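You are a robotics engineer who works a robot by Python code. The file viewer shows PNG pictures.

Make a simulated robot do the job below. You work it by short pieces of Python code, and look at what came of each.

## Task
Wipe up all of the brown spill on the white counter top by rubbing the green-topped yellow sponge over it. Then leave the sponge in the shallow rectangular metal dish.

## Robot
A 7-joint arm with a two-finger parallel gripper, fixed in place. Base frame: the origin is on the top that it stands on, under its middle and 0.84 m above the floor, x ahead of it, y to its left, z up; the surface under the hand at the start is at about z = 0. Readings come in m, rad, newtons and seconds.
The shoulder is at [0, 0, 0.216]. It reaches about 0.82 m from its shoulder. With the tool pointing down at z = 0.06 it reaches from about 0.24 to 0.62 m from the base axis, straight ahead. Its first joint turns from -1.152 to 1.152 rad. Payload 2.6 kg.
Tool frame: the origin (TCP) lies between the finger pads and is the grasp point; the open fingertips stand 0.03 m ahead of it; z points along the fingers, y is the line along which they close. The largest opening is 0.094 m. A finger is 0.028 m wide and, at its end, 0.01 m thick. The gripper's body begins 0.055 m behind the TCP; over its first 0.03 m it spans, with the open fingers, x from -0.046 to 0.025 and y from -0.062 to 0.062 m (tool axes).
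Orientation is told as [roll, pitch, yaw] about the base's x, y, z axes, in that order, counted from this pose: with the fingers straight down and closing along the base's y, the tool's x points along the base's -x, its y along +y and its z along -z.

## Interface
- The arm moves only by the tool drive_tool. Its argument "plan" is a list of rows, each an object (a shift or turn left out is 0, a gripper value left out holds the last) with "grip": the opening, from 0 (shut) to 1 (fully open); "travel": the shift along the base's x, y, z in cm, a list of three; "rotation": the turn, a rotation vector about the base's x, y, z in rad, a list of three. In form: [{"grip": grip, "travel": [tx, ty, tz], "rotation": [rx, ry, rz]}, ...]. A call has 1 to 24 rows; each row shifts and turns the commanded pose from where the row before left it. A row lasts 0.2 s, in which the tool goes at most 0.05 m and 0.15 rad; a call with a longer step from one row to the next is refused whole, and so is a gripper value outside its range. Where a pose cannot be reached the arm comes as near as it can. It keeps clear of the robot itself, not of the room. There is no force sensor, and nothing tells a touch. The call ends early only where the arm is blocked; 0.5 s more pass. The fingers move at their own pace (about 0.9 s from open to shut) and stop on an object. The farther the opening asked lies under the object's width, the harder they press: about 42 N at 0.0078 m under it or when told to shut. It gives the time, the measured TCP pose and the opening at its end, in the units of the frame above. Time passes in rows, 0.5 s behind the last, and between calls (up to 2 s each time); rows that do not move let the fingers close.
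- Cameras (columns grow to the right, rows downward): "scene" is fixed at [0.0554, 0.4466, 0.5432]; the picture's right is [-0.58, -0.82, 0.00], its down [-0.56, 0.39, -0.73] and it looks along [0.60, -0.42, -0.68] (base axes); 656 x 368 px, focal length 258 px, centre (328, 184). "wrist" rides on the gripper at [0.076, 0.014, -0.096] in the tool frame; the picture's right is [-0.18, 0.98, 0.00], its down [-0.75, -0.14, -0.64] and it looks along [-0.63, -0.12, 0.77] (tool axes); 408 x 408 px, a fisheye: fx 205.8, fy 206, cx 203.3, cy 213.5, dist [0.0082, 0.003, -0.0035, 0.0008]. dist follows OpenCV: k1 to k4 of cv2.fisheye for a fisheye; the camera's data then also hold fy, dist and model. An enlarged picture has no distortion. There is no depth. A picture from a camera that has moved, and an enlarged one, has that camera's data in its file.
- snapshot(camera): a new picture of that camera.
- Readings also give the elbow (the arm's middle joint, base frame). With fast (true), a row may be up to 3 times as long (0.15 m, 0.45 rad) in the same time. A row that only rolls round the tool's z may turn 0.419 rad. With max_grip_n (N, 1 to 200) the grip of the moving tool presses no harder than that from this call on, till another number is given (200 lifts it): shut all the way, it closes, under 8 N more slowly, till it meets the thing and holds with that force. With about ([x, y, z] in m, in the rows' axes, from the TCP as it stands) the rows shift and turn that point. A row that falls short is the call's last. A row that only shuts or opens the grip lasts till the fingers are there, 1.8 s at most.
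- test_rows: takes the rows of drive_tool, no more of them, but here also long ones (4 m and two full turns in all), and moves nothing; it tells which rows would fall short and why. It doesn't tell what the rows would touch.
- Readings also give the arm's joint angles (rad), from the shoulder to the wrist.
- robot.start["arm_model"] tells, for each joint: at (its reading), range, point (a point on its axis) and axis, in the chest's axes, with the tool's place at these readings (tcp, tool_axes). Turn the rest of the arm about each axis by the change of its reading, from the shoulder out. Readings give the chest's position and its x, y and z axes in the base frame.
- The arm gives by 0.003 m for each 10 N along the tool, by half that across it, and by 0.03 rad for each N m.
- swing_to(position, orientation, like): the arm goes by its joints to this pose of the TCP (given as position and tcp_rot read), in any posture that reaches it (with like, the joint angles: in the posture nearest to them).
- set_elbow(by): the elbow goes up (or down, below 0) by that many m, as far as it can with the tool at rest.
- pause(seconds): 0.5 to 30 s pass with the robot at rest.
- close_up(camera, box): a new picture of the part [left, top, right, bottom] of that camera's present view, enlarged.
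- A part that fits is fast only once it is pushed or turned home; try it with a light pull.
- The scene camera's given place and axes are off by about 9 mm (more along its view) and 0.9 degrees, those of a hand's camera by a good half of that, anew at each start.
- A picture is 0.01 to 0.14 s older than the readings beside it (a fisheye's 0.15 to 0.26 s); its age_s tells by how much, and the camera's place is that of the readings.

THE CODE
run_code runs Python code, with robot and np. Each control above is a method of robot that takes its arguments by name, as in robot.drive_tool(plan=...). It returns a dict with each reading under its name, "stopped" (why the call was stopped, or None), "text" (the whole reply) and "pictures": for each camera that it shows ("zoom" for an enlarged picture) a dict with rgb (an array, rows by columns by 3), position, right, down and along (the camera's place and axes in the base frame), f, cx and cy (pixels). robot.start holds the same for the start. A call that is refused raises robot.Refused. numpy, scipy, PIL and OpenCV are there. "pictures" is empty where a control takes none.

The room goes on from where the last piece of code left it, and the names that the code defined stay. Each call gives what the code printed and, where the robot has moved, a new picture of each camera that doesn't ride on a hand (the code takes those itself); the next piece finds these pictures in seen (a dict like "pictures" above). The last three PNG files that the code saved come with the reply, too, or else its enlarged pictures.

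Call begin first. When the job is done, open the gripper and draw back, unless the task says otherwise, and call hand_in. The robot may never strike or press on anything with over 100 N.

Request:
begin()

```text
The code runs in /workdir/runs/start0.
time_s: 0.0
position: [0.2461, 0.275, 0.263]
tcp_rot: [0.0, 0.0, -0.001]
grip_width: 0.0942
joint angles: [-0.84, 0.115, 0.003, 1.731, -0.452, 1.539, 0.393]
elbow: [0.0451, 0.0483, 0.5198]
chest position: [0.0001, -0.0001, 0.2175]
chest axes: [[1.0, -0.0004, 0.0], [0.0004, 1.0, 0.0], [0.0, 0.0, 1.0]]
at 0 s; pictures: scene
```

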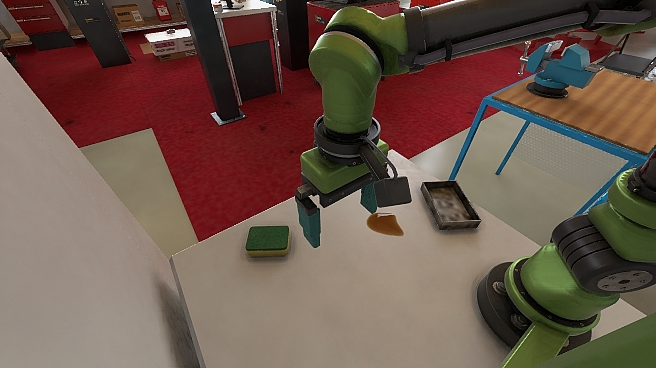

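```python
import numpy as np, cv2, os, json
from PIL import Image
print(os.getcwd())
print({k:v for k,v in robot.start.items() if k not in ('pictures',)})
def save(p,name,scale=1):
    im=Image.fromarray(p['rgb'])
    if scale!=1: im=im.resize((int(im.width*scale),int(im.height*scale)),Image.LANCZOS)
    im.save(name)
w=robot.snapshot(camera='wrist')
pw=w['pictures']['wrist']
print({k:v for k,v in pw.items() if k!='rgb'})
save(pw,'w.png',2)
z=robot.close_up(camera='scene',box=[220,150,500,300])
print({k:v for k,v in z['pictures']['zoom'].items() if k!='rgb'}, z['pictures']['zoom']['rgb'].shape)
save(z['pictures']['zoom'],'z.png')
ps=robot.start['pictures']['scene']
print({k:v for k,v in ps.items() if k!='rgb'})
save(ps,'s.png',2)
```

```text
/workdir/runs/start0
{'stopped': None, 'text': 'time_s: 0.0\nposition: [0.2461, 0.275, 0.263]\ntcp_rot: [0.0, 0.0, -0.001]\ngrip_width: 0.0942\njoint angles: [-0.84, 0.115, 0.003, 1.731, -0.452, 1.539, 0.393]\nelbow: [0.0451, 0.0483, 0.5198]\nchest position: [0.0001, -0.0001, 0.2175]\nchest axes: [[1.0, -0.0004, 0.0], [0.0004, 1.0, 0.0], [0.0, 0.0, 1.0]]', 'time_s': 0.0, 'position': [0.2461, 0.275, 0.263], 'tcp_rot': [0.0, 0.0, -0.001], 'grip_width': 0.0942, 'joint angles': [-0.84, 0.115, 0.003, 1.731, -0.452, 1.539, 0.393], 'elbow': [0.0451, 0.0483, 0.5198], 'chest position': [0.0001, -0.0001, 0.2175], 'chest axes': [[1.0, -0.0004, 0.0], [0.0004, 1.0, 0.0], [0.0, 0.0, 1.0]], 'arm_model': {'at': [-0.83968, 0.11537, 0.00419, 1.73189, -0.45204, 1.54025, 0.3927], 'range': [[-1.11701, 1.11701], [-1.46608, 2.05949], [-2.56563, 2.56563], [0.03491, 2.56563], [-2.86234, 2.86234], [-2.86234, 2.86234], [-3.00197, 3.00197]], 'point': [[0.0, 0.0, -0.116], [0.0, 0.0, 0.0], [0.0072, 0.008, 0.0924], [0.0422, 0.0472, 0.3047], [0.1107, 0.1242, 0.3044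], [0.2454, 0.2757, 0.2468], [0.2454, 0.2757, 0.1818]], 'axis': [[0.0, 0.0, -1.0], [-0.7444, 0.6677, 0.0], [0.0769, 0.0857, 0.9933], [-0.7471, 0.6647, 0.0005], [0.6393, 0.7188, -0.2731], [-0.331, 0.8002, -0.5001], [0.0, 0.0, -1.0]], 'slides': [False, False, False, False, False, False, False], 'tcp': [0.2454, 0.2757, 0.0468], 'tool_axes': [[-1.0, 0.0004, 0.0], [0.0004, 1.0, 0.0], [0.0, 0.0, -1.0]]}}
{'position': array([0.1695, 0.2918, 0.3581]), 'right': array([ 1.835e-01,  9.831e-01, -9.000e-04]), 'down': array([ 0.7541, -0.1402,  0.6417]), 'along': array([ 0.6306, -0.1184, -0.767 ]), 'f': 205.8, 'cx': 203.3, 'cy': 213.5, 'fy': 206.0, 'dist': array([ 0.0082,  0.003 , -0.0035,  0.0008]), 'model': 'fisheye', 'age_s': 0.216}
{'position': array([0.0554, 0.4466, 0.5432]), 'right': array([-0.5784, -0.8158,  0.    ]), 'down': array([-0.5565,  0.3945, -0.7312]), 'along': array([ 0.5965, -0.4229, -0.6822]), 'f': 605.1, 'cx': 253.0, 'cy': 87.9, 'age_s': 0.086} (368, 656, 3)
{'position': array([0.0554, 0.4466, 0.5432]), 'right': array([-0.5784, -0.8158,  0.    ]), 'down': array([-0.5565,  0.3945, -0.7312]), 'along': array([ 0.5965, -0.4229, -0.6822]), 'f': 258.3, 'cx': 328.0, 'cy': 184.0, 'age_s': 0.086}
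at 0 s; pictures: w.png, z.png, s.png
```

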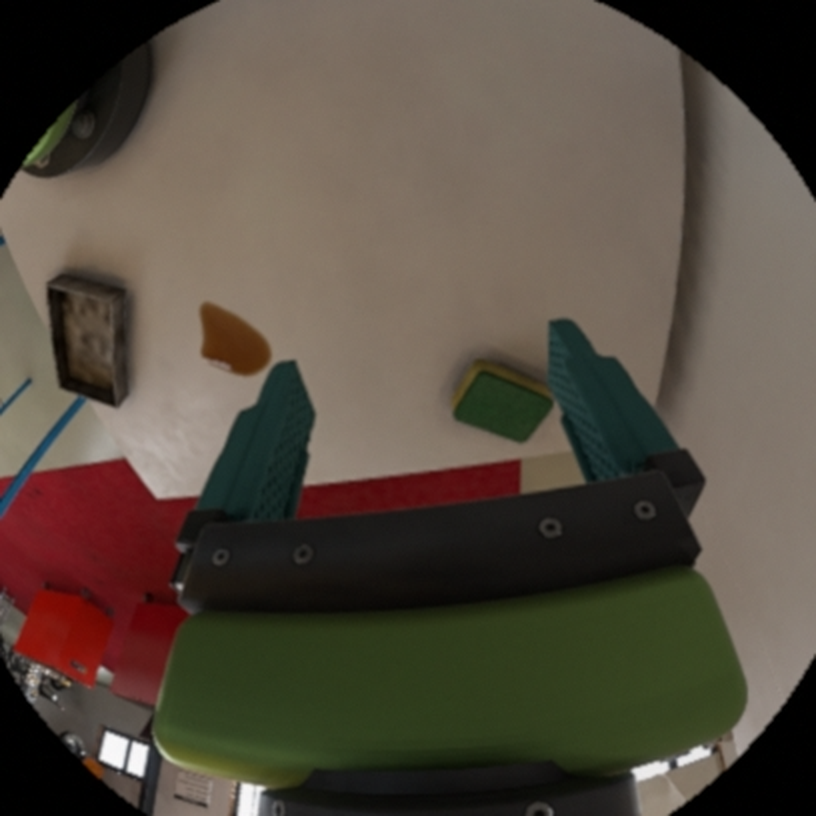

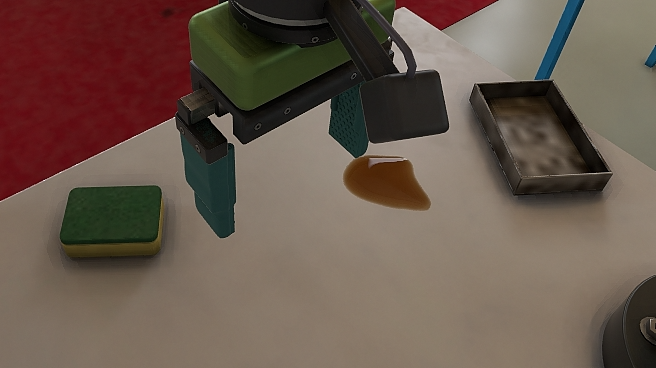

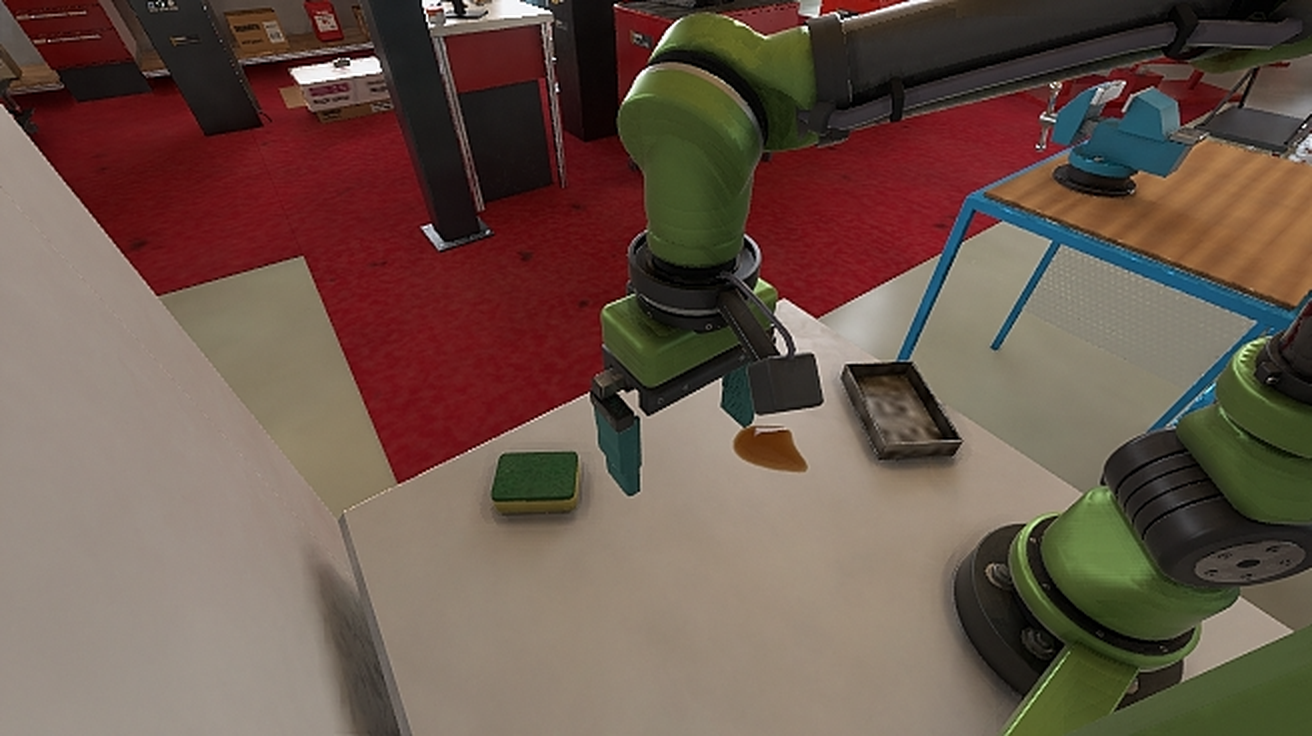

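```python
def ray(p,u,v):
    if p.get('model')=='fisheye':
        K=np.array([[p['f'],0,p['cx']],[0,p['fy'],p['cy']],[0,0,1]])
        x,y=cv2.fisheye.undistortPoints(np.array([[[u,v]]],float),K,np.array(p['dist'],float))[0,0]
    else:
        x=(u-p['cx'])/p['f']; y=(v-p['cy'])/p['f']
    d=np.array(p['along'])+x*np.array(p['right'])+y*np.array(p['down'])
    return np.array(p['position']),d/np.linalg.norm(d)
def hit(p,u,v,z=0):
    o,d=ray(p,u,v); return o+d*(z-o[2])/d[2]
def proj(p,P):
    P=np.asarray(P,float); Q=P-np.array(p['position'])
    x=Q@np.array(p['right']); y=Q@np.array(p['down']); z=Q@np.array(p['along'])
    if p.get('model')=='fisheye':
        r=np.hypot(x,y); th=np.arctan2(r,z); k=p['dist']
        td=th*(1+k[0]*th**2+k[1]*th**4+k[2]*th**6+k[3]*th**8)
        s=td/np.maximum(r,1e-9)
        return np.stack([p['f']*x*s+p['cx'],p['fy']*y*s+p['cy']],-1)
    zz=np.where(z>1e-3,z,np.nan)
    return np.stack([p['f']*x/zz+p['cx'],p['f']*y/zz+p['cy']],-1)
def ortho(p,xr,yr,z=0,res=0.001,grid=0.05):
    # image up = +x, image left = +y
    xs=np.arange(xr[1],xr[0],-res); ys=np.arange(yr[1],yr[0],-res)
    X,Y=np.meshgrid(xs,ys,indexing='ij')
    uv=np.nan_to_num(proj(p,np.stack([X,Y,np.full_like(X,z)],-1)),nan=-10).astype(np.float32)
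    im=cv2.remap(p['rgb'],uv[...,0],uv[...,1],cv2.INTER_CUBIC).copy()
    if grid:
        for x in np.arange(np.ceil(xr[0]/grid)*grid,xr[1],grid):
            r=int(round((xr[1]-x)/res)); 
            ov=im.copy(); cv2.line(ov,(0,r),(im.shape[1],r),(0,255,255),1); im=cv2.addWeighted(ov,0.35,im,0.65,0)
            cv2.putText(im,'%.2f'%x,(2,r-2),0,0.4,(255,255,0),1)
        for y in np.arange(np.ceil(yr[0]/grid)*grid,yr[1],grid):
            c=int(round((yr[1]-y)/res)); 
            ov=im.copy(); cv2.line(ov,(c,0),(c,im.shape[0]),(0,255,255),1); im=cv2.addWeighted(ov,0.35,im,0.65,0)
            cv2.putText(im,'%.2f'%y,(c+2,12),0,0.4,(255,255,0),1)
    return im
pz=z['pictures']['zoom']
Image.fromarray(ortho(ps,(0.0,0.7),(-0.35,0.7))).save('o1.png')
Image.fromarray(ortho(pw,(0.0,0.7),(-0.35,0.7))).save('o2.png')
zs=robot.close_up(camera='scene',box=[225,210,315,270])['pictures']['zoom']
save(zs,'zs.png')
```

```text
at 0 s; pictures: o1.png, o2.png, zs.png
```

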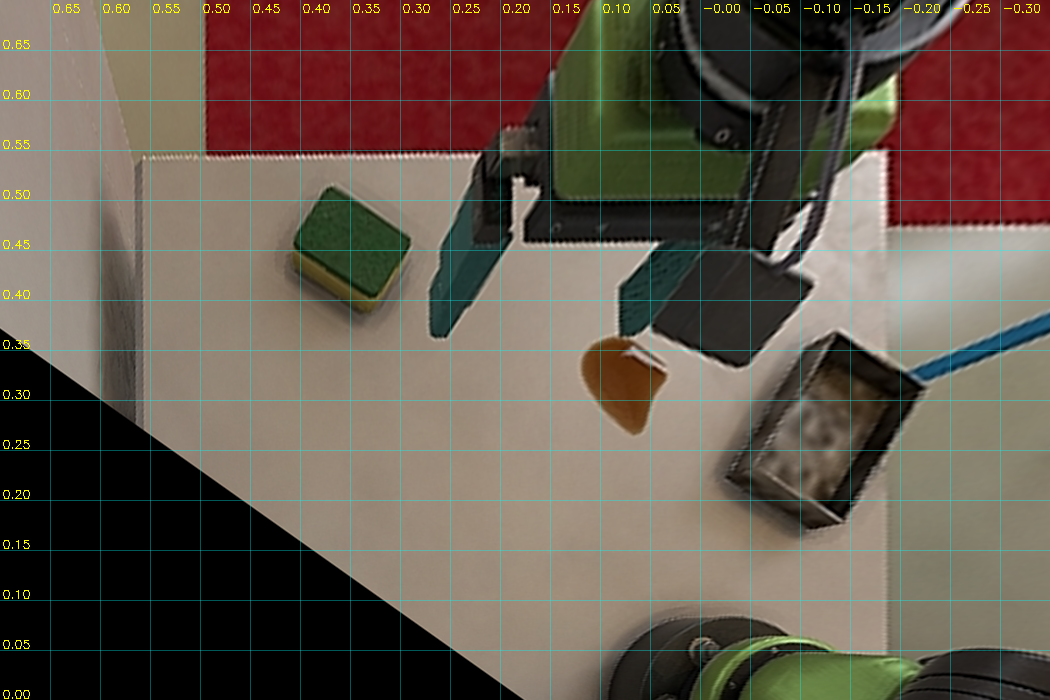

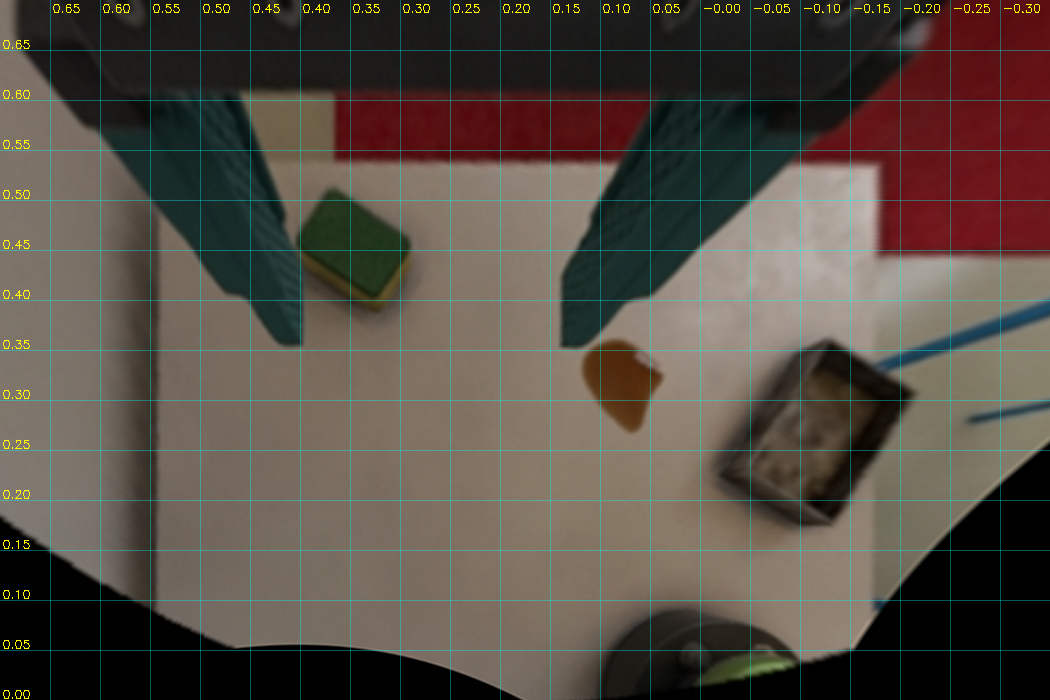

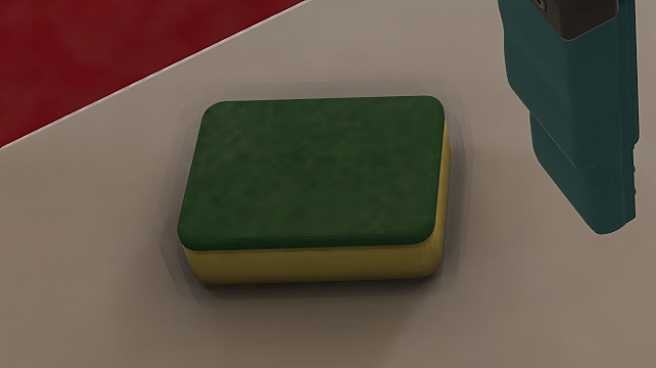

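```python
from scipy.spatial.transform import Rotation as Rot
R0=np.diag([-1.,1,-1])
def RR(rpy): return Rot.from_euler('xyz',rpy)
last=robot.start
cmd={'p':np.array(robot.start['position'],float),'r':RR(robot.start['tcp_rot'])}
def rows_to(p,rpy=None,step=0.04,rstep=0.12,grip=None,frm=None):
    frm=frm or cmd
    p=np.array(p,float); r=frm['r'] if rpy is None else RR(rpy)
    d=p-frm['p']; rv=(r*frm['r'].inv()).as_rotvec()
    n=max(1,int(np.ceil(max(np.linalg.norm(d)/step,np.linalg.norm(rv)/rstep)-1e-9)))
    rows=[]
    for i in range(n):
        row={'travel':[float(x) for x in d/n*100],'rotation':[float(x) for x in rv/n]}
        if grip is not None: row['grip']=grip
        rows.append(row)
    return rows,{'p':p,'r':r}
def show(r): print('t',r['time_s'],'pos',r['position'],'rot',r['tcp_rot'],'grip',r['grip_width'],'stop',r['stopped'],'q',r['joint angles'],'elbow',r['elbow'])
def drive(rows,end,**kw):
    global last,cmd
    for i in range(0,len(rows),24):
        last=robot.drive_tool(plan=rows[i:i+24],**kw)
        if last['stopped']:
            print('STOPPED',last['text'])
            cmd={'p':np.array(last['position'],float),'r':RR(last['tcp_rot'])}
            return last
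    cmd=end
    return last
def go(p,rpy=None,step=0.04,rstep=0.12,grip=None,quiet=False,**kw):
    rows,end=rows_to(p,rpy,step,rstep,grip)
    r=drive(rows,end,**kw)
    if not quiet: show(r)
    return r
def test(p,rpy=None):
    rows,end=rows_to(p,rpy,0.05,0.15)
    print(robot.test_rows(plan=rows[:24])['text'])
def snap(c='wrist'):
    return robot.snapshot(camera=c)['pictures'][c]
def zoom(c,box):
    return robot.close_up(camera=c,box=[int(b) for b in box])['pictures']['zoom']
test([0.32,0.08,0.2],[0,0,0])
r=go([0.32,0.08,0.2],[0,0,0]); print(r['text'], r['pictures'].keys())
views=[pw]
robot.pause(seconds=0.5)
p1=snap(); views.append(p1); save(p1,'w1.png',2)
test([0.30,-0.11,0.17],[0,0,-0.6])
r=go([0.30,-0.11,0.17],[0,0,-0.6])
robot.pause(seconds=0.5)
p2=snap(); views.append(p2); save(p2,'w2.png',2)
```

```text
every row is in reach
t 1.7 pos [0.3185, 0.0804, 0.2001] rot [0.001, 0.002, -0.001] grip 0.0942 stop None q [-0.494, 0.052, -0.255, 2.018, -0.333, 1.264, -0.12] elbow [0.0402, 0.0156, 0.5218]
time_s: 1.7
position: [0.3185, 0.0804, 0.2001]
tcp_rot: [0.001, 0.002, -0.001]
grip_width: 0.0942
joint angles: [-0.494, 0.052, -0.255, 2.018, -0.333, 1.264, -0.12]
elbow: [0.0402, 0.0156, 0.5218]
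joints allow a turn about the tool's z of: [3.142, -2.793]
chest position: [0.0001, -0.0001, 0.2175]
chest axes: [[1.0, 0.0, 0.0], [0.0, 1.0, 0.0], [0.0, 0.0, 1.0]] dict_keys([])
every row is in reach
t 3.7 pos [0.2988, -0.1121, 0.1714] rot [-0.001, 0.004, -0.603] grip 0.0942 stop None q [-0.161, 0.075, -0.538, 2.105, -0.265, 1.145, -0.112] elbow [0.0483, -0.0076, 0.5196]
at 4 s; pictures: scene, w1.png, w2.png
```

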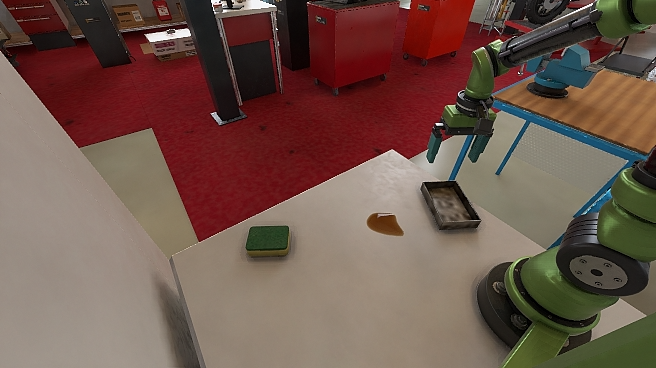

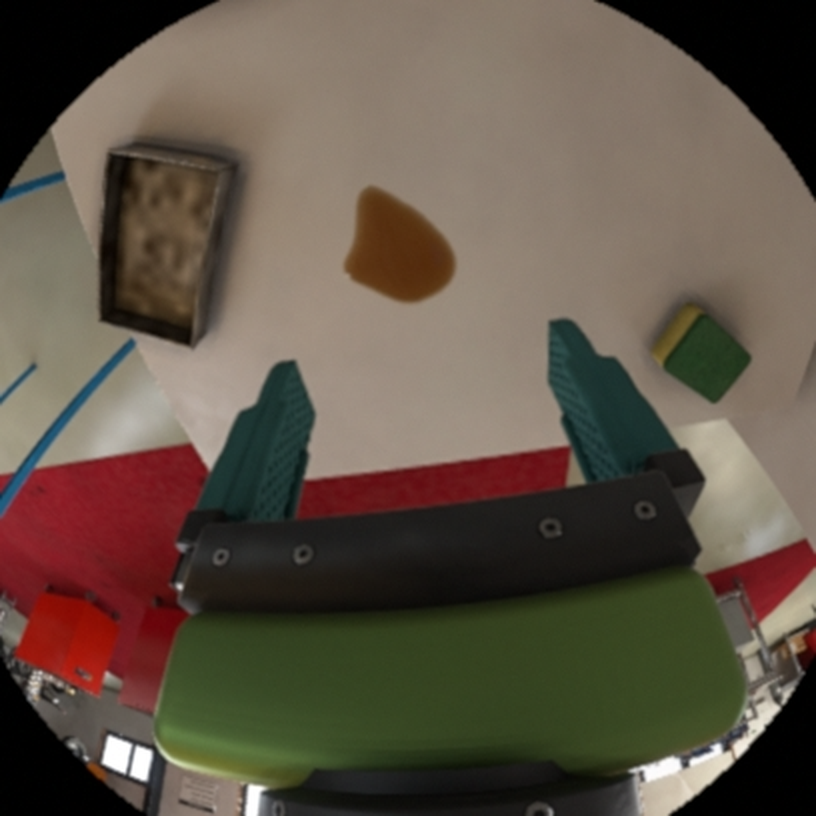

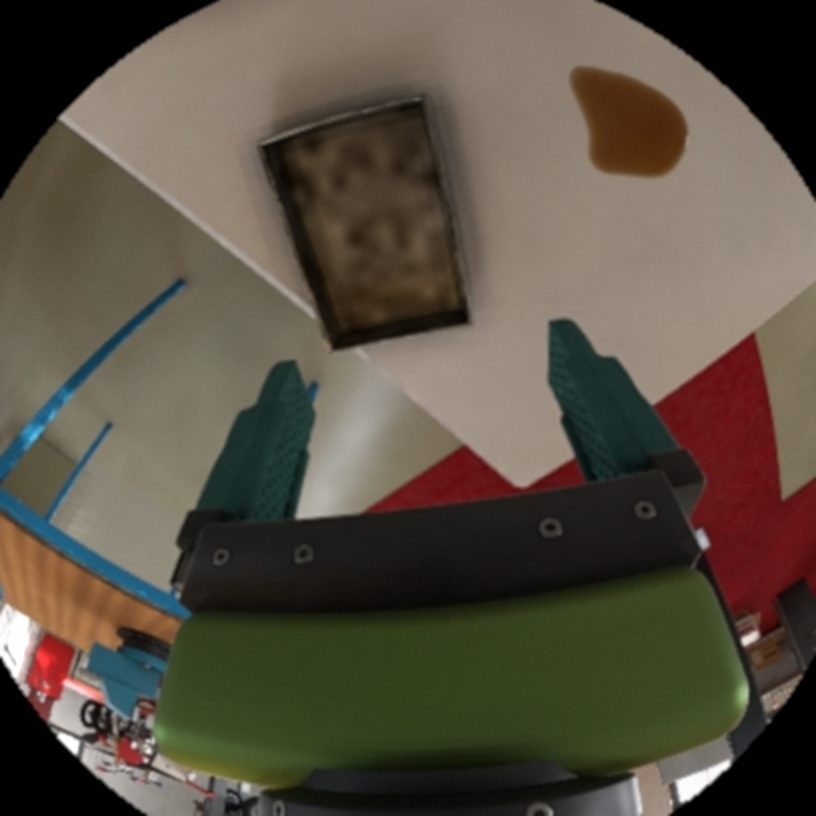

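```python
def tri(obs):
    A=np.zeros((3,3)); b=np.zeros(3); rs=[]
    for p,u,v in obs:
        o,d=ray(p,u,v); M=np.eye(3)-np.outer(d,d); A+=M; b+=M@o; rs.append((o,d))
    X=np.linalg.solve(A,b)
    return X,[round(float(np.linalg.norm(np.cross(X-o,d))),4) for o,d in rs]
h=lambda u:(u+0.5)/2-0.5
cs={'near_left':[(pw,125,290),(p1,237,162),(p2,424,96)],
'near_right':[(pw,48,284),(p1,107,152),(p2,260,143)],
'far_right':[(pw,60,386),(p1,100,320),(p2,333,350)],
'far_left':[(pw,117,406),(p1,193,347),(p2,470,322)]}
C={}
for k,o in cs.items():
    X,e=tri([(p,h(u),h(v)) for p,u,v in o]); C[k]=X; print(k,X.round(4),e)
print(np.linalg.norm(C['near_left']-C['near_right']),np.linalg.norm(C['far_left']-C['far_right']),np.linalg.norm(C['near_left']-C['far_left']),np.linalg.norm(C['near_right']-C['far_right']))
print(np.mean(list(C.values()),0))
print('spill tip',tri([(pw,h(204),h(303)),(p1,h(369),h(186)),(p2,h(574),h(69))]))
zd=zoom('scene',[400,170,510,240]); save(zd,'zd.png',1.5)
zsp0=zoom('scene',[330,190,440,252])
s0=snap('scene')
a=ortho(p2,(0.12,0.42),(-0.24,0.16),z=0.028,res=0.0005); Image.fromarray(a).save('o1.png')
a=ortho(p1,(0.12,0.42),(-0.24,0.16),z=0.0,res=0.0005); Image.fromarray(a).save('o2.png')
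```

```text
near_left [ 0.2276 -0.0269 -0.0097] [0.001, 0.0024, 0.0027]
near_right [ 0.1775 -0.1129  0.0147] [0.0005, 0.0021, 0.0023]
far_right [ 0.3024 -0.1902  0.0158] [0.002, 0.001, 0.003]
far_left [ 0.3536 -0.1078  0.016 ] [0.0023, 0.0008, 0.0026]
0.10240664057840747 0.09703757920459873 0.15197927815130038 0.14684394132101644
[ 0.26527356 -0.10945526  0.00918733]
spill tip (array([ 0.27264905,  0.06137886, -0.01197336]), [0.0014, 0.0026, 0.0028])
at 4 s; pictures: zd.png, o1.png, o2.png
```

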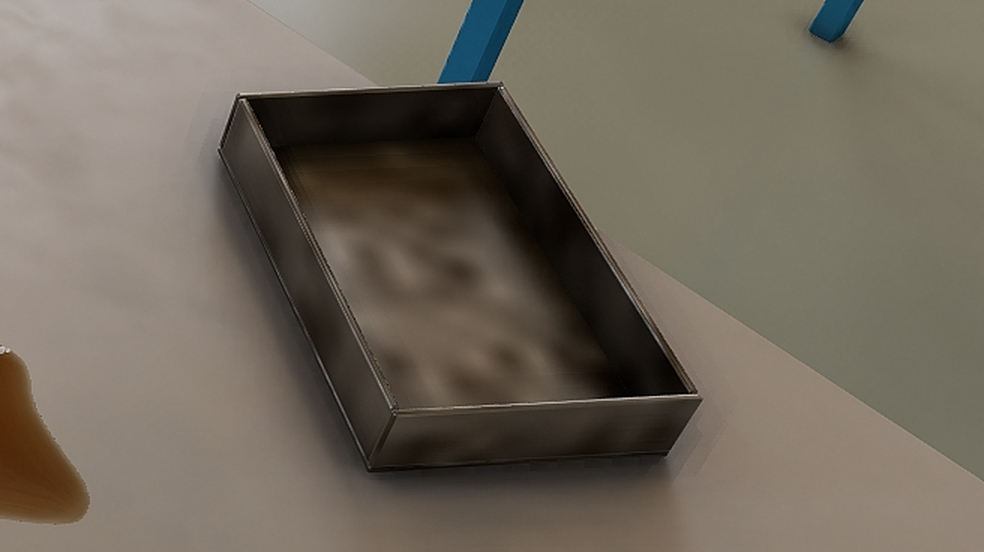

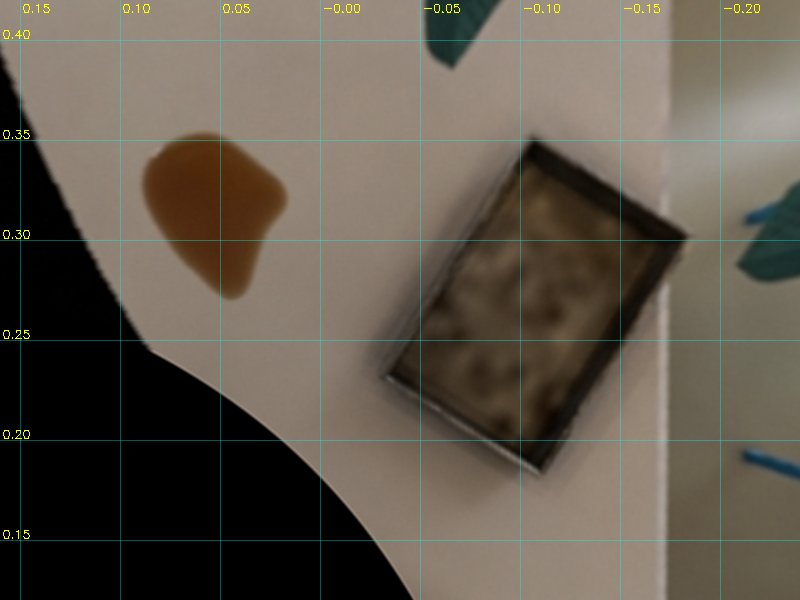

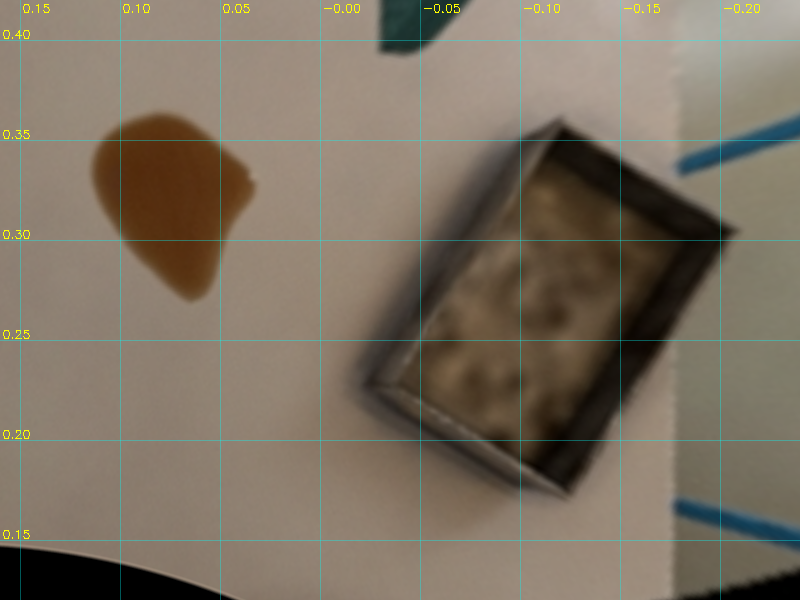

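```python
cal=[]
def calview(p,rpy):
    rows,end=rows_to(p,rpy,0.05,0.15)
    t=robot.test_rows(plan=rows[:24])['text']
    if 'every row is in reach' not in t:
        print('skip',p,rpy,t); return
    go(p,rpy,quiet=True)
    r=robot.pause(seconds=0.8)
    s=robot.snapshot(camera='wrist')
    pic=s['pictures']['wrist']
    cal.append((pic,r['position'],r['tcp_rot']))
    show(r)
calview([0.36,0.03,0.14],[0,0,-0.9])
calview([0.36,0.08,0.11],[0,0,0])
calview([0.33,0.12,0.13],[0,0,1.0])
calview([0.33,0.16,0.16],[0,0,1.8])
calview([0.36,0.14,0.15],[-0.45,0,0.3])
calview([0.36,0.02,0.15],[0.45,0,0])
calview([0.42,0.08,0.15],[0,0.45,0])
calview([0.38,0.08,0.22],[0,-0.25,0])
calview([0.38,0.18,0.24],[0,0,0.4])
ims=[c[0]['rgb'] for c in cal]
while len(ims)%3: ims.append(np.zeros_like(ims[0]))
Image.fromarray(np.vstack([np.hstack(ims[i:i+3]) for i in range(0,len(ims),3)])).save('cal.png')
```

```text
t 6.3 pos [0.3577, 0.0301, 0.1404] rot [-0.002, -0.003, -0.901] grip 0.0942 stop None q [-0.471, 0.257, -0.435, 2.004, -0.154, 1.063, 0.583] elbow [0.0968, 0.0369, 0.51]
t 9.1 pos [0.3578, 0.0808, 0.11] rot [-0.004, -0.002, 0.003] grip 0.0942 stop None q [-0.414, 0.321, -0.222, 2.011, -0.164, 0.955, -0.113] elbow [0.1151, 0.0433, 0.5]
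t 12.2 pos [0.3283, 0.1191, 0.1282] rot [-0.001, 0.001, 0.998] grip 0.0942 stop None q [-0.361, 0.232, -0.016, 2.054, -0.264, 0.998, -0.92] elbow [0.0905, 0.0347, 0.5097]
t 14.7 pos [0.3288, 0.1589, 0.1597] rot [0.001, 0.004, 1.799] grip 0.0942 stop None q [-0.335, 0.222, 0.133, 1.953, -0.347, 1.136, -1.621] elbow [0.0873, 0.0351, 0.5109]
t 18.6 pos [0.3578, 0.1408, 0.1494] rot [-0.449, -0.001, 0.3] grip 0.0942 stop None q [-0.684, 0.372, -0.113, 1.85, -0.803, 1.288, 0.155] elbow [0.1091, 0.087, 0.4959]
t 21.3 pos [0.3593, 0.0205, 0.1488] rot [0.452, -0.001, 0.003] grip 0.0942 stop None q [0.068, 0.272, -0.131, 1.998, 0.222, 1.229, -0.866] elbow [0.11, -0.0111, 0.5099]
t 23.7 pos [0.4197, 0.0793, 0.1493] rot [0.003, 0.445, 0.001] grip 0.0942 stop None q [-0.267, 0.7, -0.178, 1.318, -0.459, 1.922, -0.552] elbow [0.2153, 0.0541, 0.4344]
t 26.1 pos [0.3794, 0.0811, 0.2191] rot [0.003, -0.252, 0.0] grip 0.0942 stop None q [-0.44, 0.07, -0.209, 1.958, -0.323, 1.016, -0.012] elbow [0.0466, 0.0191, 0.5219]
t 28.1 pos [0.3797, 0.1789, 0.2378] rot [0.004, -0.001, 0.399] grip 0.0942 stop None q [-0.506, 0.291, -0.084, 1.587, -0.408, 1.501, -0.419] elbow [0.1023, 0.0521, 0.5032]
at 28 s; pictures: scene, cal.png
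```

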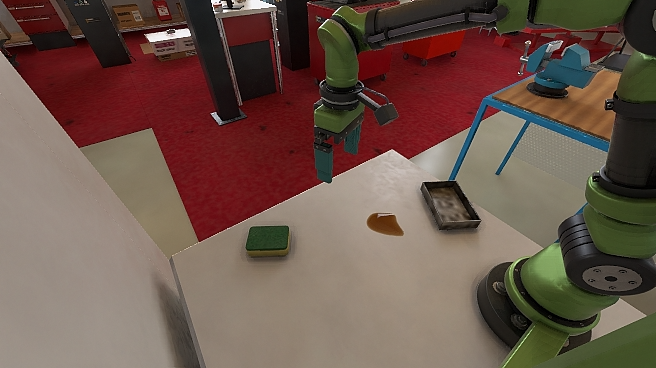

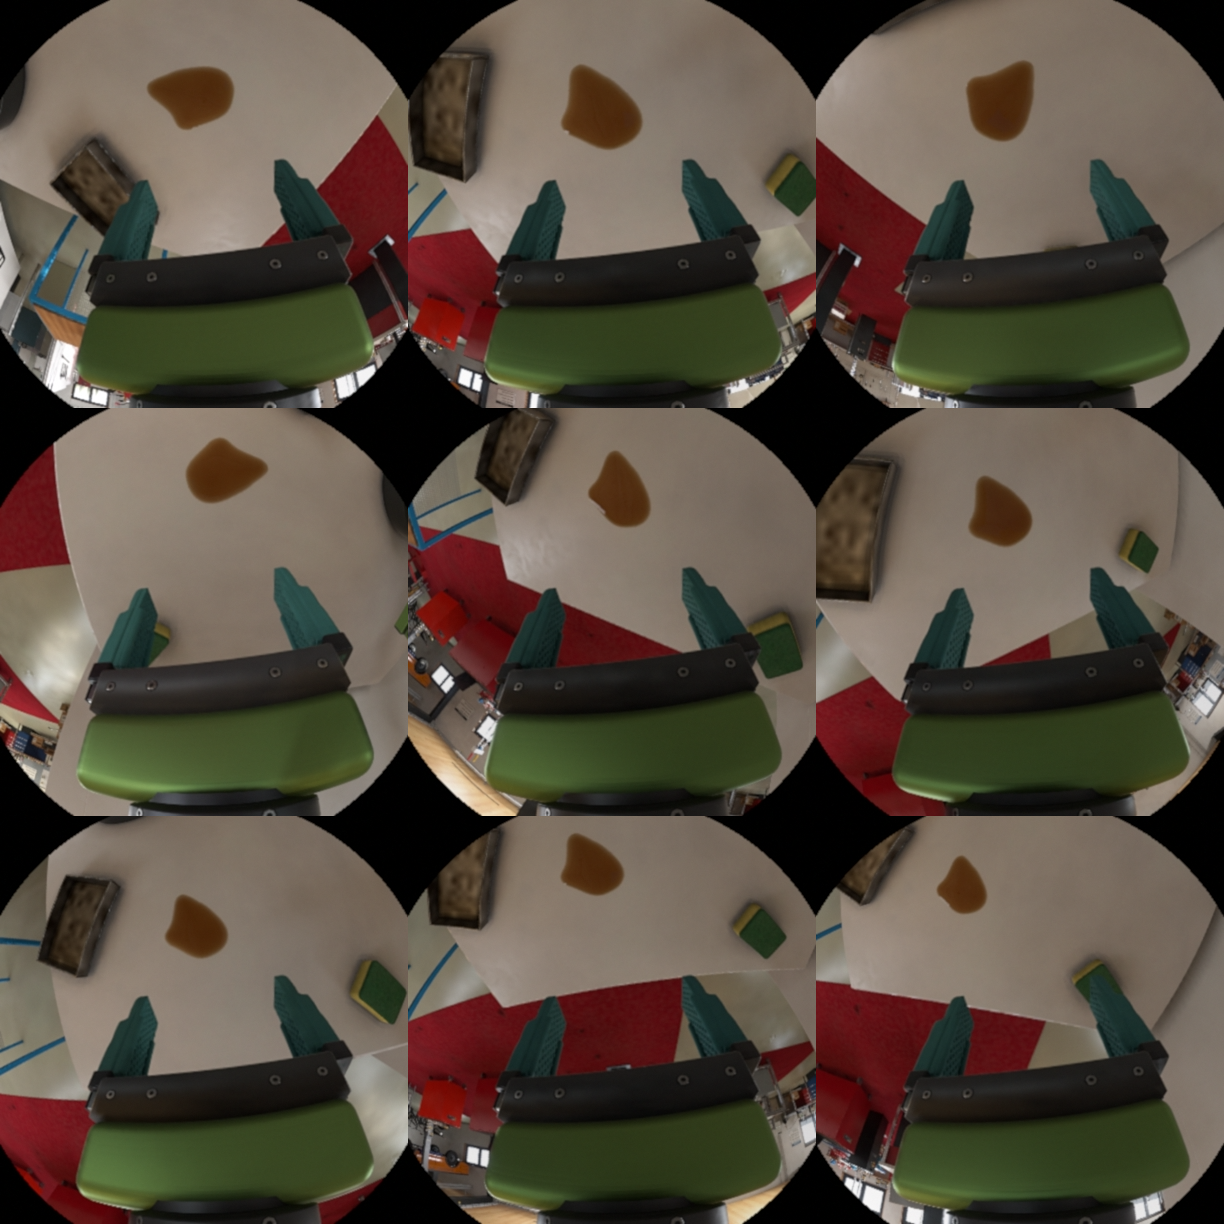

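```python
from scipy.optimize import least_squares
from scipy import ndimage as ndi
def corr(p,x):
    q=dict(p); Rm=np.stack([p['right'],p['down'],p['along']],1).astype(float)
    U,_,Vt=np.linalg.svd(Rm); Rm=U@Vt
    q['position']=np.array(p['position'])+Rm@x[:3]
    Rn=Rm@Rot.from_rotvec(x[3:6]).as_matrix()
    q['right'],q['down'],q['along']=Rn[:,0],Rn[:,1],Rn[:,2]
    return q
def hits(p,uv,z):
    if p.get('model')=='fisheye':
        K=np.array([[p['f'],0,p['cx']],[0,p['fy'],p['cy']],[0,0,1]])
        xy=cv2.fisheye.undistortPoints(uv[None].astype(float),K,np.array(p['dist'],float))[0]
    else: xy=(uv-[p['cx'],p['cy']])/p['f']
    d=p['along'][None]+xy[:,:1]*p['right']+xy[:,1:]*p['down']
    return p['position']+d*((z-p['position'][2])/d[:,2:3])
def spill_contour(p):
    im=cv2.resize(p['rgb'],None,fx=4,fy=4,interpolation=cv2.INTER_CUBIC).astype(float)
    s=cv2.GaussianBlur(im[...,2],(0,0),2)
    c=proj(p,[0.32,0.072,0])*4+1.5
    inside=np.median(s[int(c[1])-8:int(c[1])+8,int(c[0])-8:int(c[0])+8])
    ring=np.array([[0.32+0.07*np.cos(a),0.075+0.07*np.sin(a),0] for a in np.linspace(0,6.28,24)])
    uv=np.clip(proj(p,ring)*4,0,[im.shape[1]-1,im.shape[0]-1]).astype(int)
    out=np.median(s[uv[:,1],uv[:,0]])
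    m=s<(inside*0.35+out*0.65)
    lab,n=ndi.label(m); m=ndi.binary_fill_holes(lab==lab[int(c[1]),int(c[0])])
    ct=max(cv2.findContours(m.astype(np.uint8),cv2.RETR_EXTERNAL,cv2.CHAIN_APPROX_NONE)[0],key=len)[:,0].astype(float)
    ct=ct[np.linspace(0,len(ct)-1,80).astype(int)]
    return (ct+0.5)/4-0.5
V=[pw,p1,p2]+[c[0] for c in cal]
CT=[spill_contour(p) for p in V]
NH=8
def shape_res(P,c,coef):
    d=P[:,:2]-c; a=np.arctan2(d[:,1],d[:,0]); r=np.linalg.norm(d,axis=1)
    m=coef[0]+sum(coef[2*k-1]*np.cos(k*a)+coef[2*k]*np.sin(k*a) for k in range(1,NH+1))
    return r-m
def fit(fixz=None):
    def res(x):
        out=[]
        z0=x[6] if fixz is None else fixz
        for i,(p,ct) in enumerate(zip(V,CT)):
            dd=x[7+2*NH+1+3*i:7+2*NH+1+3*i+3]
            q=corr(p,x); q['position']=q['position']+dd
            out.append(shape_res(hits(q,ct,z0),np.array([0.32,0.075]),x[7:7+2*NH+1])/0.0015)
            out.append(dd/0.0007)
        out.append(x[:3]/0.005); out.append(x[3:6]/0.009); out.append([x[6]/0.02])
        return np.concatenate(out)
    x0=np.zeros(7+2*NH+1+3*len(V)); x0[7]=0.04
    s=least_squares(res,x0,loss='soft_l1',x_scale=0.001)
    cov=np.linalg.inv(s.jac.T@s.jac)
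    print(s.x[:7].round(4),np.sqrt(np.diag(cov))[:7].round(4),s.cost)
    print(s.x[7+2*NH+1:].reshape(-1,3).round(4).T)
    return s.x
X1=fit(); X0=fit(0.0)
im=np.full((600,1200,3),255,np.uint8)
for j,(x,z0) in enumerate([(np.zeros(6),0),(X1,X1[6])]):
  for i,(p,ct) in enumerate(zip(V,CT)):
    P=hits(corr(p,x),ct,z0)
    pts=np.stack([300+600*j-(P[:,1]-0.075)*5000,300-(P[:,0]-0.32)*5000],1).astype(np.int32)
    cv2.polylines(im,[pts],True,[int(c) for c in np.random.RandomState(i).randint(0,220,3)],1)
Image.fromarray(im).save('fit.png')
```

```text
[-0.0052 -0.0009 -0.0071 -0.0055  0.0025 -0.0101 -0.0005] [0.0012 0.0014 0.0014 0.0043 0.0031 0.004  0.0011] 109.93219115402806
[[-0.0005  0.0003  0.0003 -0.0008  0.0005  0.0008  0.0009  0.      0.0008
   0.0002 -0.0013  0.0009]
 [ 0.0001  0.001   0.002   0.0007  0.0003 -0.0004  0.0005 -0.      0.0005
   0.0002 -0.0001 -0.0008]
 [ 0.0002 -0.0002  0.002  -0.0001  0.     -0.0002 -0.0002  0.0001 -0.0001
   0.0002 -0.0007  0.0001]]
[-0.0052 -0.0007 -0.0074 -0.0056  0.0025 -0.0101 -0.    ] [0.0012 0.0014 0.0012 0.0043 0.0031 0.004  0.02  ] 110.04742334166818
[[-0.0004  0.0003  0.0004 -0.0007  0.0005  0.0008  0.0008  0.0001  0.0009
   0.     -0.0011  0.0009]
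 [ 0.0001  0.001   0.0021  0.0007  0.0003 -0.0004  0.0005 -0.0002  0.0008
   0.0002 -0.0001 -0.0008]
 [ 0.0002 -0.0002  0.0021 -0.0001  0.     -0.0002 -0.0002  0.0002 -0.0001
   0.0003 -0.0006  0.0001]]
at 28 s; pictures: fit.png
```

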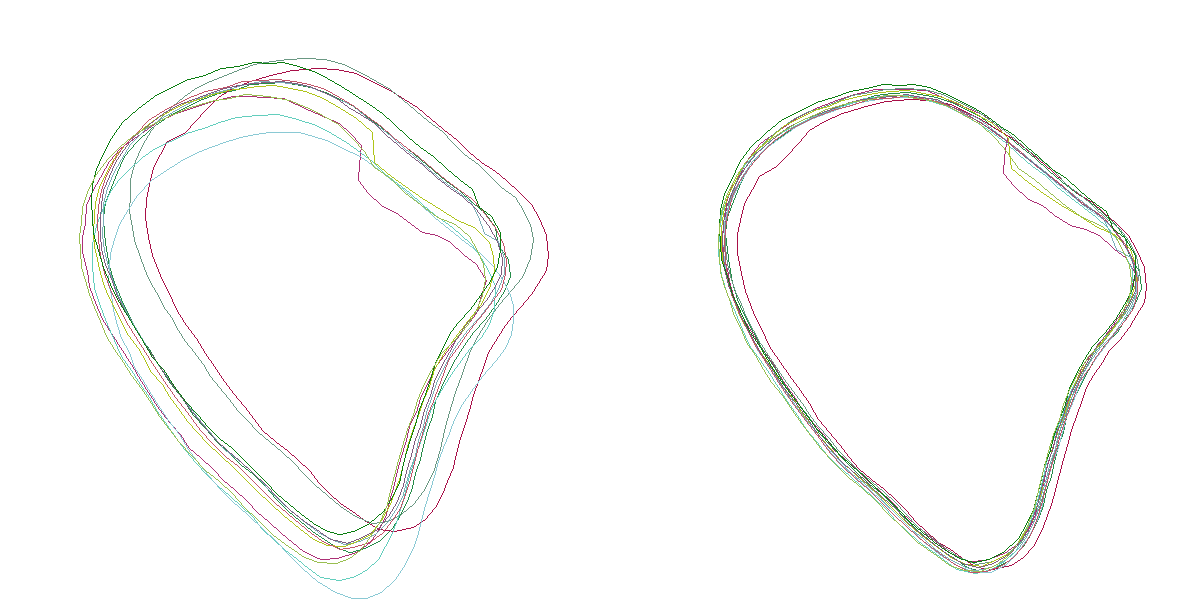

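```python
XC=X0[:6].copy()
cw=lambda p:corr(p,XC)
cs['near_left']=[(p1,229,163),(p2,424,96)]
for k,o in cs.items():
    X,e=tri([(cw(p),h(u),h(v)) for p,u,v in o]); C[k]=X; print(k,X.round(4),e)
print(np.linalg.norm(C['near_left']-C['near_right']),np.linalg.norm(C['far_left']-C['far_right']),np.linalg.norm(C['near_left']-C['far_left']),np.linalg.norm(C['near_right']-C['far_right']))
print(np.mean(list(C.values()),0))
SP=hits(cw(V[4]),CT[4],0); print('spill',SP.min(0),SP.max(0),SP.mean(0))
test([0.435,0.355,0.14],[0,0,0.96])
go([0.435,0.355,0.14],[0,0,0.96])
robot.pause(seconds=0.8)
p3=snap(); 
im=cv2.resize(p3['rgb'],None,fx=2,fy=2,interpolation=cv2.INTER_CUBIC)
Rt=RR(last['tcp_rot']).as_matrix()@R0
for sy in (-1,1):
  for sx in (-1,1):
    for yy in (0.047,0.057):
        P=np.array(last['position'])+Rt@[sx*0.014,sy*yy,0.03]
        u=proj(cw(p3),P)*2+0.5; cv2.circle(im,(int(u[0]),int(u[1])),2,(255,0,0),-1)
        u=proj(p3,P)*2+0.5; cv2.circle(im,(int(u[0]),int(u[1])),2,(255,255,0),-1)
Image.fromarray(im).save('w1.png')
Image.fromarray(ortho(cw(p3),(0.34,0.53),(0.26,0.45),z=0.03,res=0.00025,grid=0.02)).save('o1.png')
```

```text
near_left [ 0.2225 -0.0309  0.0126] [0.0012, 0.0012]
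near_right [ 0.1754 -0.1129  0.0284] [0.0016, 0.0017, 0.0003]
far_right [ 0.2977 -0.1871  0.03  ] [0.0006, 0.0008, 0.0003]
far_left [ 0.3478 -0.1075  0.028 ] [0.0004, 0.0004, 0.0008]
0.09590725258667071 0.0940875172225954 0.14766651546945 0.14305611953976738
[ 0.26083064 -0.109607    0.02475874]
spill [ 2.65875742e-01  2.75665865e-02 -2.77555756e-17] [3.60831721e-01 1.10221797e-01 2.77555756e-17] [3.15358239e-01 6.81067619e-02 1.38777878e-18]
every row is in reach
t 29.8 pos [0.4352, 0.3535, 0.1379] rot [0.001, 0.001, 0.968] grip 0.0942 stop None q [-0.651, 0.871, 0.066, 0.972, -0.508, 1.552, -0.714] elbow [0.2029, 0.1552, 0.3932]
at 31 s; pictures: scene, w1.png, o1.png
```

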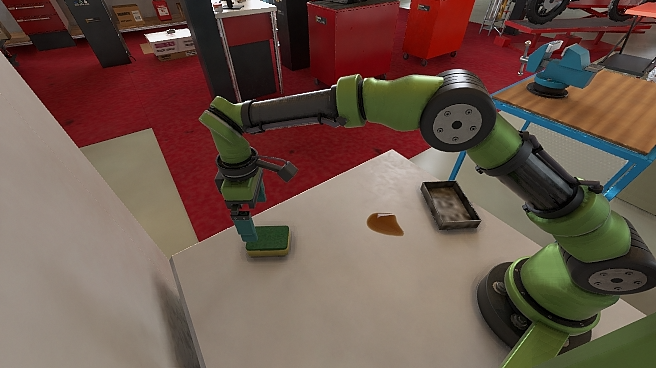

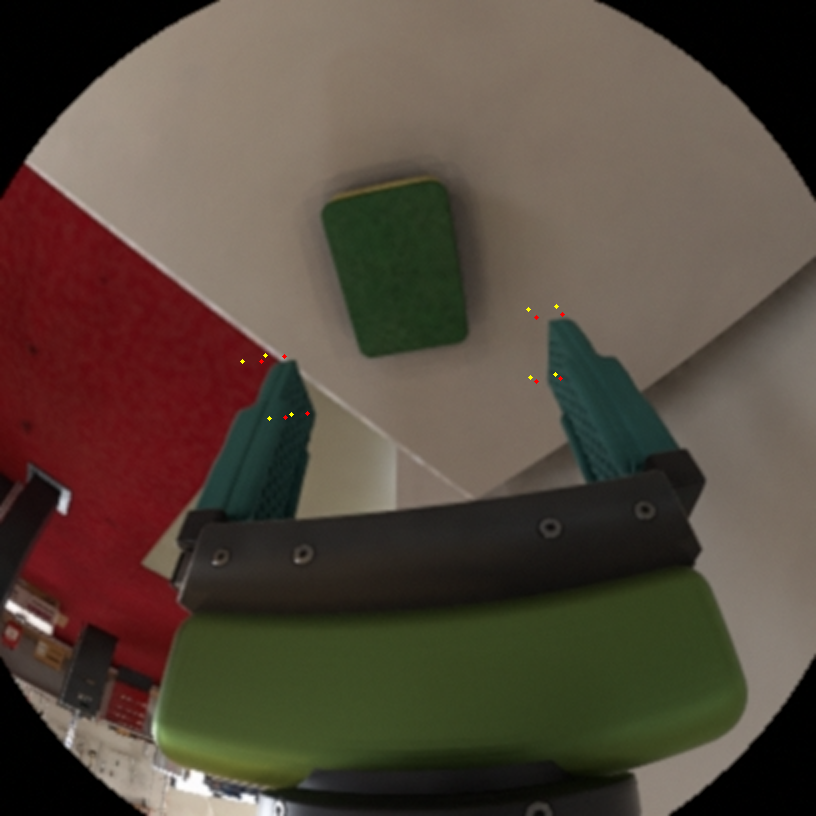

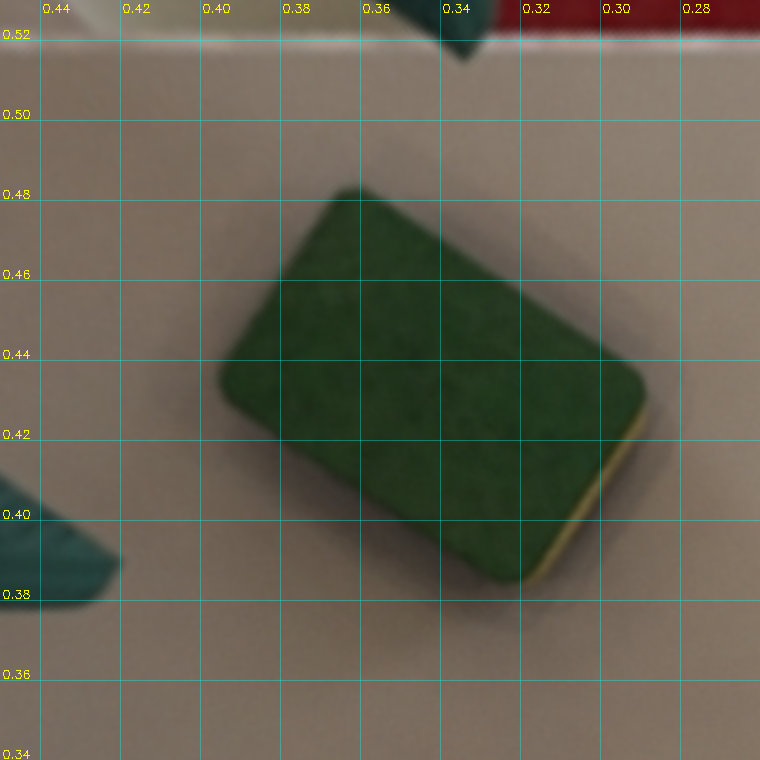

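```python
def look():
    global last
    s=robot.snapshot(camera='wrist')
    p=s['pictures']['wrist']
    return p,s
p3,s=look(); print(s['text'])
r=robot.pause(seconds=0.5); show(r); last=r
p3,s=look()
Rt=RR(last['tcp_rot']).as_matrix()@R0
print('cam in tool',Rt.T@(p3['position']-last['position']), Rt.T@(cw(p3)['position']-last['position']))
for nm,u,v in [('L near in',297,362),('L far in',314,413),('R near in',549,322),('R far in',548,380),('L near out',278,364),('R near out',570,320)]:
    o,d=ray(cw(p3),h(u),h(v)); o=Rt.T@(o-last['position']); d=Rt.T@d
    print(nm,(o+d*(0.03-o[2])/d[2]).round(4))
def green_contour(p,c3):
    im=cv2.resize(p['rgb'],None,fx=4,fy=4,interpolation=cv2.INTER_CUBIC).astype(float)
    s=cv2.GaussianBlur(im[...,0],(0,0),2)
    c=proj(p,c3)*4+1.5
    inside=np.median(s[int(c[1])-8:int(c[1])+8,int(c[0])-8:int(c[0])+8])
    m=s<inside+28
    lab,n=ndi.label(m); m=ndi.binary_fill_holes(lab==lab[int(c[1]),int(c[0])])
    ct=max(cv2.findContours(m.astype(np.uint8),cv2.RETR_EXTERNAL,cv2.CHAIN_APPROX_NONE)[0],key=len)[:,0].astype(float)
    ct=ct[np.linspace(0,len(ct)-1,120).astype(int)]
    return (ct+0.5)/4-0.5
for nm,p in [('p3',p3),('p1',p1),('c7',cal[7][0]),('c5',cal[5][0])]:
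    ct=green_contour(cw(p),[0.433,0.342,0.03])
    for zz in (0.02,0.025,0.03,0.035):
        P=hits(cw(p),ct,zz); rc=cv2.minAreaRect((P[:,:2]*1000).astype(np.float32))
        print(nm,zz,np.round(rc[0],1),np.round(rc[1],1),round(rc[2],1))
zs=zoom('scene',[225,200,315,265]); save(zs,'zs.png',1.5)
zw=zoom('wrist',[110,70,300,230]); save(zw,'zw.png',2)
```

```text
taken
t 31.1 pos [0.4352, 0.3532, 0.1381] rot [0.001, 0.0, 0.964] grip 0.0942 stop None q [-0.651, 0.867, 0.066, 0.976, -0.506, 1.548, -0.712] elbow [0.1992, 0.1556, 0.3919]
cam in tool [ 0.074543    0.01664251 -0.09588341] [ 0.08070712  0.01250906 -0.10109388]
L near in [ 0.0105 -0.0427  0.03  ]
L far in [-0.0144 -0.0438  0.03  ]
R near in [0.0116 0.0518 0.03  ]
R far in [-0.014   0.0519  0.03  ]
L near out [ 0.0112 -0.0505  0.03  ]
R near out [0.0116 0.06   0.03  ]
p3 0.02 [433.8 345.8] [98.3 71.7] 56.2
p3 0.025 [432.6 344.6] [96.1 70.1] 56.2
p3 0.03 [431.3 343.4] [93.9 68.5] 56.2
p3 0.035 [430.1 342.2] [91.6 66.8] 56.2
p1 0.02 [437.  344.7] [100.1  67.5] 56.3
p1 0.025 [433.4 340.2] [98.3 66.3] 56.3
p1 0.03 [429.8 335.8] [96.6 65.1] 56.3
p1 0.035 [426.3 331.3] [94.8 63.9] 56.3
c7 0.02 [439.4 346.5] [101.3  67.6] 56.3
c7 0.025 [436.4 341.9] [99.5 66.4] 56.3
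c7 0.03 [433.4 337.3] [97.6 65.2] 56.3
c7 0.035 [430.4 332.7] [95.8 64. ] 56.3
c5 0.02 [435.8 347. ] [104.4  64.5] 56.7
c5 0.025 [432.2 338.9] [102.1  63.1] 56.7
c5 0.03 [428.6 330.9] [99.7 61.7] 56.7
c5 0.035 [425.1 322.8] [97.4 60.2] 56.7
at 31 s; pictures: scene, zs.png, zw.png
```

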